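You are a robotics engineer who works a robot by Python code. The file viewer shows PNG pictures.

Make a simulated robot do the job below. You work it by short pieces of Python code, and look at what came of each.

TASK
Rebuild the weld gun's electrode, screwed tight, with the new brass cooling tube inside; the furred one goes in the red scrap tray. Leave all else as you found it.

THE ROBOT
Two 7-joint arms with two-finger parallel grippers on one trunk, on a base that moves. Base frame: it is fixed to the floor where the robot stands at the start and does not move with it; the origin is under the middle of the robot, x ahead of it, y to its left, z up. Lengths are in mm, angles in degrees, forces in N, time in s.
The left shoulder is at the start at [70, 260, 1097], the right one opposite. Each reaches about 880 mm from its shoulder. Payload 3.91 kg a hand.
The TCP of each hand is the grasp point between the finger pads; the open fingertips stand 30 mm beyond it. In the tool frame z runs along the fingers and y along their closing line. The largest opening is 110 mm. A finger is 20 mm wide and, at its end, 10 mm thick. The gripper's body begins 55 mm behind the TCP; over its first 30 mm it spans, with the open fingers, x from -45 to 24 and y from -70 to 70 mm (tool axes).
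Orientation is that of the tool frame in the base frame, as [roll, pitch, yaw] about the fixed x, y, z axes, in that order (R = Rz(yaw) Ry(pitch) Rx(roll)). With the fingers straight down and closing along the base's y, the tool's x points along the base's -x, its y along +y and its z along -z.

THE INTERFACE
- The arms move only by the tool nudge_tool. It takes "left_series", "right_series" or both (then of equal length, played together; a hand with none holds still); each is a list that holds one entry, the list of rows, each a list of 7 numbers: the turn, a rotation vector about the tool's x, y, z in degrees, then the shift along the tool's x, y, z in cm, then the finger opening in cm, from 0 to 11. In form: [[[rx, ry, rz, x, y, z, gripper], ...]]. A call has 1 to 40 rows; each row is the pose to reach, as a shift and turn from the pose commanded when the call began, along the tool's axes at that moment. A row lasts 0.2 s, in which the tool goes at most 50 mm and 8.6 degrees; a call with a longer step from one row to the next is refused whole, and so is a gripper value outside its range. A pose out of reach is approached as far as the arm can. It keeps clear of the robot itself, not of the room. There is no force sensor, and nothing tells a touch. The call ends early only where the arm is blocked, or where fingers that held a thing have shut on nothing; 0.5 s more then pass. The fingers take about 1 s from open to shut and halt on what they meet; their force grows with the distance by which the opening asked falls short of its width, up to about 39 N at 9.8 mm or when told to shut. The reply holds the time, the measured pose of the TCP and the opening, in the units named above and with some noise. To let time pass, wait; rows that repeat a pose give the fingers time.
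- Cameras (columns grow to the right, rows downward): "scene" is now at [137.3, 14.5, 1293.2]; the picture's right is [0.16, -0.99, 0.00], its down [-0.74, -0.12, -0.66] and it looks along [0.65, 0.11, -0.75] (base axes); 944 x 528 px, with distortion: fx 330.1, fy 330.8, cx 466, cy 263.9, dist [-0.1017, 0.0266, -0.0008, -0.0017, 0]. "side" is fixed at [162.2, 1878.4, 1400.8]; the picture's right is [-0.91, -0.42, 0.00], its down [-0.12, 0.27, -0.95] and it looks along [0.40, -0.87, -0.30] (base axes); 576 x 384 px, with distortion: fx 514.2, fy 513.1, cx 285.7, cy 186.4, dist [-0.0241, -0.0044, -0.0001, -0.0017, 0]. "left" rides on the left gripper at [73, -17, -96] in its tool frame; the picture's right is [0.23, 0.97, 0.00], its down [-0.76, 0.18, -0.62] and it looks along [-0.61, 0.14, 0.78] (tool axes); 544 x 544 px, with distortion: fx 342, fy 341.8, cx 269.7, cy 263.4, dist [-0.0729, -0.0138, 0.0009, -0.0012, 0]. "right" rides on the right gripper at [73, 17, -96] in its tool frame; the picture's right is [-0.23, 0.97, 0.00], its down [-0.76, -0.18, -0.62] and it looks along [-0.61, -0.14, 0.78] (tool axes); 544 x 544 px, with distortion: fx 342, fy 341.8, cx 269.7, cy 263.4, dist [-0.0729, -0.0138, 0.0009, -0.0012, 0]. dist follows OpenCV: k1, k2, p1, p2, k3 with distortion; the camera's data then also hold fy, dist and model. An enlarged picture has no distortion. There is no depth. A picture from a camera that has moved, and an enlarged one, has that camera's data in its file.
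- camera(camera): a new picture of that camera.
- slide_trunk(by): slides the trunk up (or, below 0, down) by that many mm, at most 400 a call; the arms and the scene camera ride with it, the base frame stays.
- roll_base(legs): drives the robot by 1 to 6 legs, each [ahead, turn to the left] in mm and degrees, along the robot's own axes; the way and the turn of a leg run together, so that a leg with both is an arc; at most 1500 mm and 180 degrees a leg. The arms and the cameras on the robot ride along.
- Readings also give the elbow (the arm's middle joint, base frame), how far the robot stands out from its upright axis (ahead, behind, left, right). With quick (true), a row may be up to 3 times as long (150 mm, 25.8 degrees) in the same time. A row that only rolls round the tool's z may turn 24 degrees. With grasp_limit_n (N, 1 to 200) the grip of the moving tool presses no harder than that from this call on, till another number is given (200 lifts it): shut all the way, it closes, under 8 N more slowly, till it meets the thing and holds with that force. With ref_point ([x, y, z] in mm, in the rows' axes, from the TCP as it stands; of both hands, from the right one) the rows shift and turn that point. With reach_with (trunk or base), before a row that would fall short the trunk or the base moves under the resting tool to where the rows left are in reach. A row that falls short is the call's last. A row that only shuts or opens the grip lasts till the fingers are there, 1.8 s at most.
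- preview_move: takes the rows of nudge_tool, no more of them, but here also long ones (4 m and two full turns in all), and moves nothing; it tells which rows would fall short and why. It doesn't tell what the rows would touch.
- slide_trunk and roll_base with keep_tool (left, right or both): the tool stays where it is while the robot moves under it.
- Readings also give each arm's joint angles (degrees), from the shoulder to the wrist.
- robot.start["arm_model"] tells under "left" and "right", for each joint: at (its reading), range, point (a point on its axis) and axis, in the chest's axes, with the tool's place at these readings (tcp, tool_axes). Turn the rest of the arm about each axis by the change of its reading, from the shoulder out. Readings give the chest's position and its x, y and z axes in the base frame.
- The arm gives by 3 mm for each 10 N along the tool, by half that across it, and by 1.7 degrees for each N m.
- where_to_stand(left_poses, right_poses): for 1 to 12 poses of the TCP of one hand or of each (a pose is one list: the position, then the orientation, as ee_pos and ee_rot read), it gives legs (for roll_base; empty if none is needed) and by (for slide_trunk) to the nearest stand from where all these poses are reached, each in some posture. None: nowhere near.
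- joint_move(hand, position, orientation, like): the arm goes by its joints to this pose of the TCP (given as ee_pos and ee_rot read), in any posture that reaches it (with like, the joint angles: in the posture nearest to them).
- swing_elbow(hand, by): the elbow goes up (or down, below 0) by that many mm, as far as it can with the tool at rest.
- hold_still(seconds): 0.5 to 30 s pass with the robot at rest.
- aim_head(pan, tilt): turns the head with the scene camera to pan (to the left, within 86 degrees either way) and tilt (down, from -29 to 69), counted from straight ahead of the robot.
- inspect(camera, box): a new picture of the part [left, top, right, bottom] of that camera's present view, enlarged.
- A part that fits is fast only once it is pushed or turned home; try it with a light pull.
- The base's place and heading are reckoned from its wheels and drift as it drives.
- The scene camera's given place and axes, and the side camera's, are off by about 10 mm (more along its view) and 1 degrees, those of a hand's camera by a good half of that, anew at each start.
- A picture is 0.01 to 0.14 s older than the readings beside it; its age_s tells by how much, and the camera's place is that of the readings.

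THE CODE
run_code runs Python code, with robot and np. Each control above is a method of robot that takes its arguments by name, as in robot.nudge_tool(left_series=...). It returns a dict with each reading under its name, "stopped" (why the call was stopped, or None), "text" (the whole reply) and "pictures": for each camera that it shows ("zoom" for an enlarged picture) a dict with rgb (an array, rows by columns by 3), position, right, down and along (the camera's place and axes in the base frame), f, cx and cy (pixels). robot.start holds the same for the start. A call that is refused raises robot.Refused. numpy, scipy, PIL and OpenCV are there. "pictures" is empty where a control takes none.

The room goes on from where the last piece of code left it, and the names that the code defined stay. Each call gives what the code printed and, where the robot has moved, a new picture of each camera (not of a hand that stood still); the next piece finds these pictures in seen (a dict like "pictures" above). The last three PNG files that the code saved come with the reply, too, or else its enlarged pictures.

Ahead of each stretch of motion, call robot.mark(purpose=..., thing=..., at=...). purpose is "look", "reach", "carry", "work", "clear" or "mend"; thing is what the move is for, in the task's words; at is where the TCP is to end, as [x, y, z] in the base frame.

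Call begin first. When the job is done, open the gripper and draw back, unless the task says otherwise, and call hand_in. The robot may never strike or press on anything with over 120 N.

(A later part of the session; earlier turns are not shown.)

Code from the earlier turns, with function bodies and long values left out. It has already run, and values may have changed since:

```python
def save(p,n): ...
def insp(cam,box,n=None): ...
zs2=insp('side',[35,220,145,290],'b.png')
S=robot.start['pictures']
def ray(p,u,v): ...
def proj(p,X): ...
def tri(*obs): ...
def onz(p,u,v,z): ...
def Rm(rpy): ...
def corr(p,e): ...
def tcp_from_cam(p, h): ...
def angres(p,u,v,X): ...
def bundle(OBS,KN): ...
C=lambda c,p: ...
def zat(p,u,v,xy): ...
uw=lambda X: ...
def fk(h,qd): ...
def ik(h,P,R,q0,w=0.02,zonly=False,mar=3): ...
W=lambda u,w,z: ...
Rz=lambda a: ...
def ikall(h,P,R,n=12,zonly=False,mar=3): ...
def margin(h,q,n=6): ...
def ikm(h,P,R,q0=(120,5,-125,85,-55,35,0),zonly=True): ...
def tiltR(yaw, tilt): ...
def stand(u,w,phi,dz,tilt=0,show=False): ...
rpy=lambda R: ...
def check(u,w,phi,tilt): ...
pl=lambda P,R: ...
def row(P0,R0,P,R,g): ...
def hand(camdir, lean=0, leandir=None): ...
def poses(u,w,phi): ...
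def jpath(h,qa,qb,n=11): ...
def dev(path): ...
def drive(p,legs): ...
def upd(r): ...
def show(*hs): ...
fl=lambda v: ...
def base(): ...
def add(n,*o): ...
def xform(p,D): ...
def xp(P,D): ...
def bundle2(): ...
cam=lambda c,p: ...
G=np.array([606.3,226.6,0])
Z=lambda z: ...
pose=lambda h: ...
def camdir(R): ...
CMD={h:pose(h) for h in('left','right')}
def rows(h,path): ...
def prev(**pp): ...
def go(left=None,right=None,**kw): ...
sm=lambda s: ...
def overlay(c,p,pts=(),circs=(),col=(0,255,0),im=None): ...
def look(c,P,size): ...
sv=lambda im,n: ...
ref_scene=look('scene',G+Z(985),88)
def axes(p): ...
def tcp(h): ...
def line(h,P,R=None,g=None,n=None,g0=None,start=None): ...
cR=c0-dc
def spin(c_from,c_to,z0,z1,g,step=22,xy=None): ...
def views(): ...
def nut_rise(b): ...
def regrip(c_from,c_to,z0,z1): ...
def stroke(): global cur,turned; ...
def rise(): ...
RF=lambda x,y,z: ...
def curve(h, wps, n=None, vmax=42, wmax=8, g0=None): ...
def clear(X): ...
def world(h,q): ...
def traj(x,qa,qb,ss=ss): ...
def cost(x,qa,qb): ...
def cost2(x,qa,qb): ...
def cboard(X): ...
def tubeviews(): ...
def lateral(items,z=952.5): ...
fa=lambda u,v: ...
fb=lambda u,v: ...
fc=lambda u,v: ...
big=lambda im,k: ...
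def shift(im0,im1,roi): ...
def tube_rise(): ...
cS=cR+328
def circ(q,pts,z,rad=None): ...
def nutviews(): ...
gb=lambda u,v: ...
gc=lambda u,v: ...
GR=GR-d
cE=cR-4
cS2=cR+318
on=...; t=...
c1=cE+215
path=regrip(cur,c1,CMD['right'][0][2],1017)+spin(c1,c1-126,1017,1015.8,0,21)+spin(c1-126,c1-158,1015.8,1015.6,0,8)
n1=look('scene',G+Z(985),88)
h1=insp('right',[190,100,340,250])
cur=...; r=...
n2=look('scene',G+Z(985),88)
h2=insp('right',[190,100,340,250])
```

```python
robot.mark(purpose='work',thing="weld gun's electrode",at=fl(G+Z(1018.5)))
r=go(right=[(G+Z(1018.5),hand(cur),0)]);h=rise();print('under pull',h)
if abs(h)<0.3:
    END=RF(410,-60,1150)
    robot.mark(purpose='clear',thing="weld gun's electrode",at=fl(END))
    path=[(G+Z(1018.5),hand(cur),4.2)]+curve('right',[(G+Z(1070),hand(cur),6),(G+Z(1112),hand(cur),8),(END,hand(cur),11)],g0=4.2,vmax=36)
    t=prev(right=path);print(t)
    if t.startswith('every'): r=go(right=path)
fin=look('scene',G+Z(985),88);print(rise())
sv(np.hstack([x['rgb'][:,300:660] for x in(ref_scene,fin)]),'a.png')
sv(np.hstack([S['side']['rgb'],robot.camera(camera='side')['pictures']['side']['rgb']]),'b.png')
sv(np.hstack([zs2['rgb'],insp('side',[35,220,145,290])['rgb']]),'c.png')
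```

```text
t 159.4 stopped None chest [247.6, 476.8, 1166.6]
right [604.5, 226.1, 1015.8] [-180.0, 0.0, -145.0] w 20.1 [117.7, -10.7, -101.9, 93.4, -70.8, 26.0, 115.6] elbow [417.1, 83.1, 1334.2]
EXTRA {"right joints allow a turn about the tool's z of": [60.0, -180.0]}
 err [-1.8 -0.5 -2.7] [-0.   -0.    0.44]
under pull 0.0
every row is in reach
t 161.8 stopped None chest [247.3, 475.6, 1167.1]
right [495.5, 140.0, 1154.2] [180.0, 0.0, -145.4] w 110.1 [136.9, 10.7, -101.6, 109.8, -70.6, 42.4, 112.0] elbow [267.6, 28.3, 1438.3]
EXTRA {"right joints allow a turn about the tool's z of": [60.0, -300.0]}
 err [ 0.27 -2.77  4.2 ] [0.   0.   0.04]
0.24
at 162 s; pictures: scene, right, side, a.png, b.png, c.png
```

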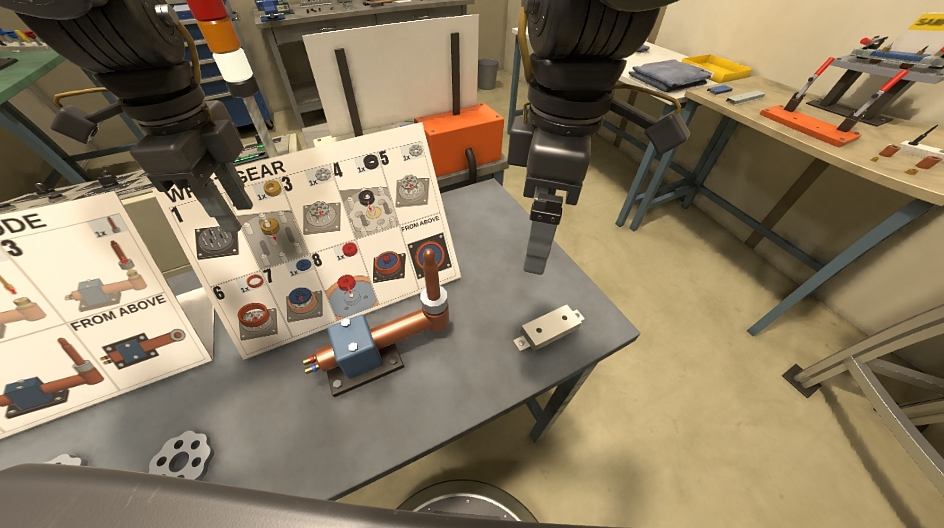

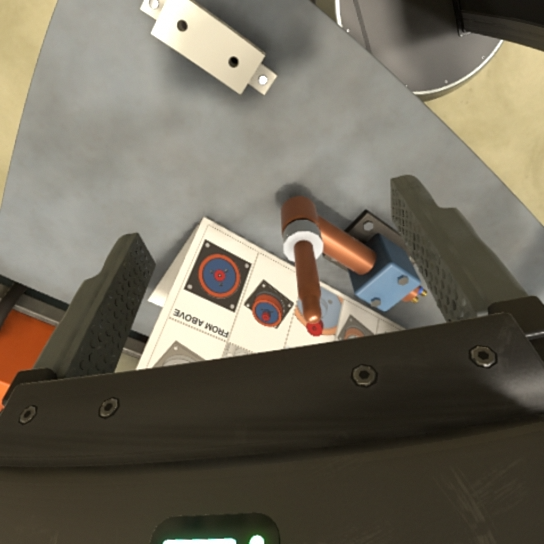

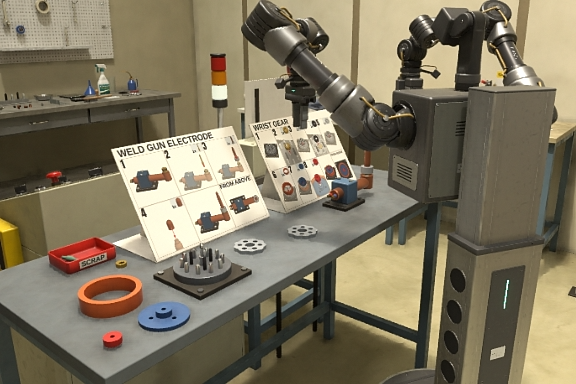

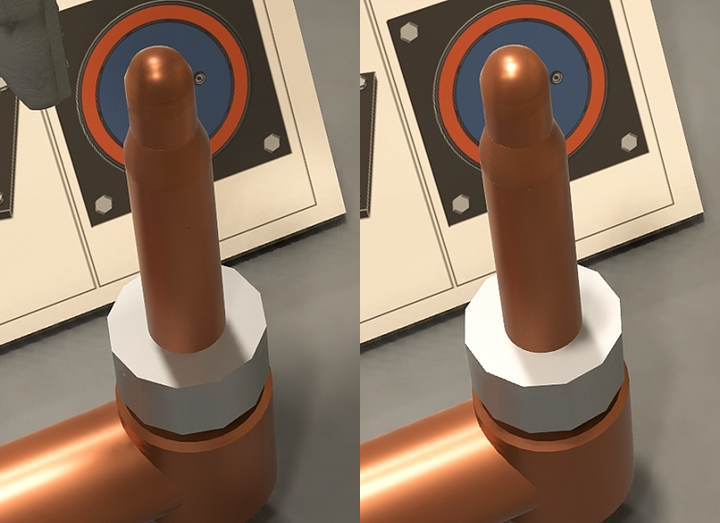

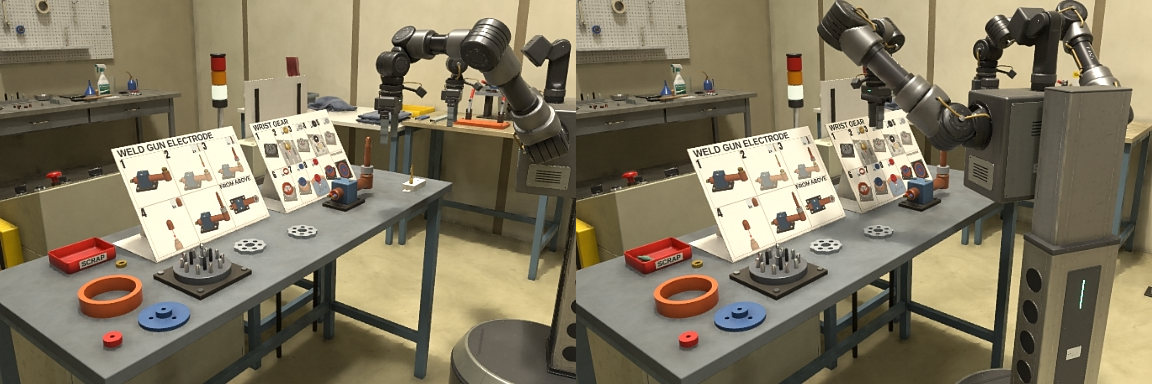

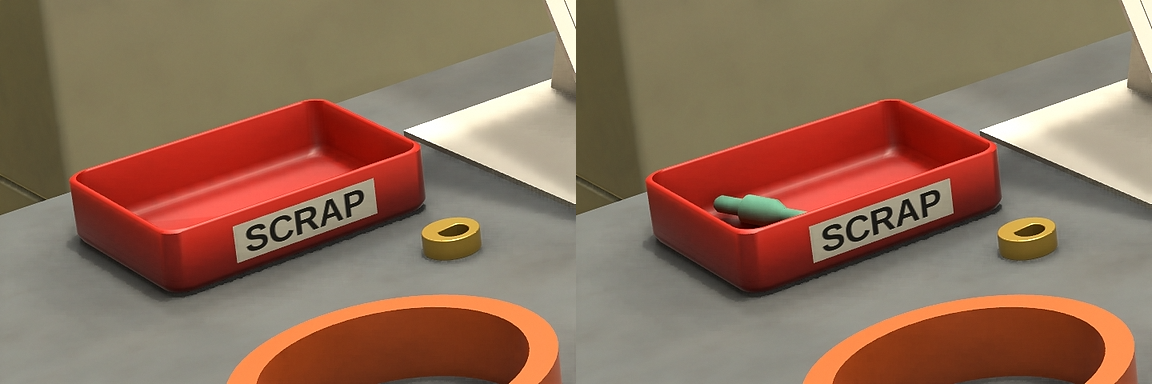

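Request:
hand_in()

```text
Handed in.
```

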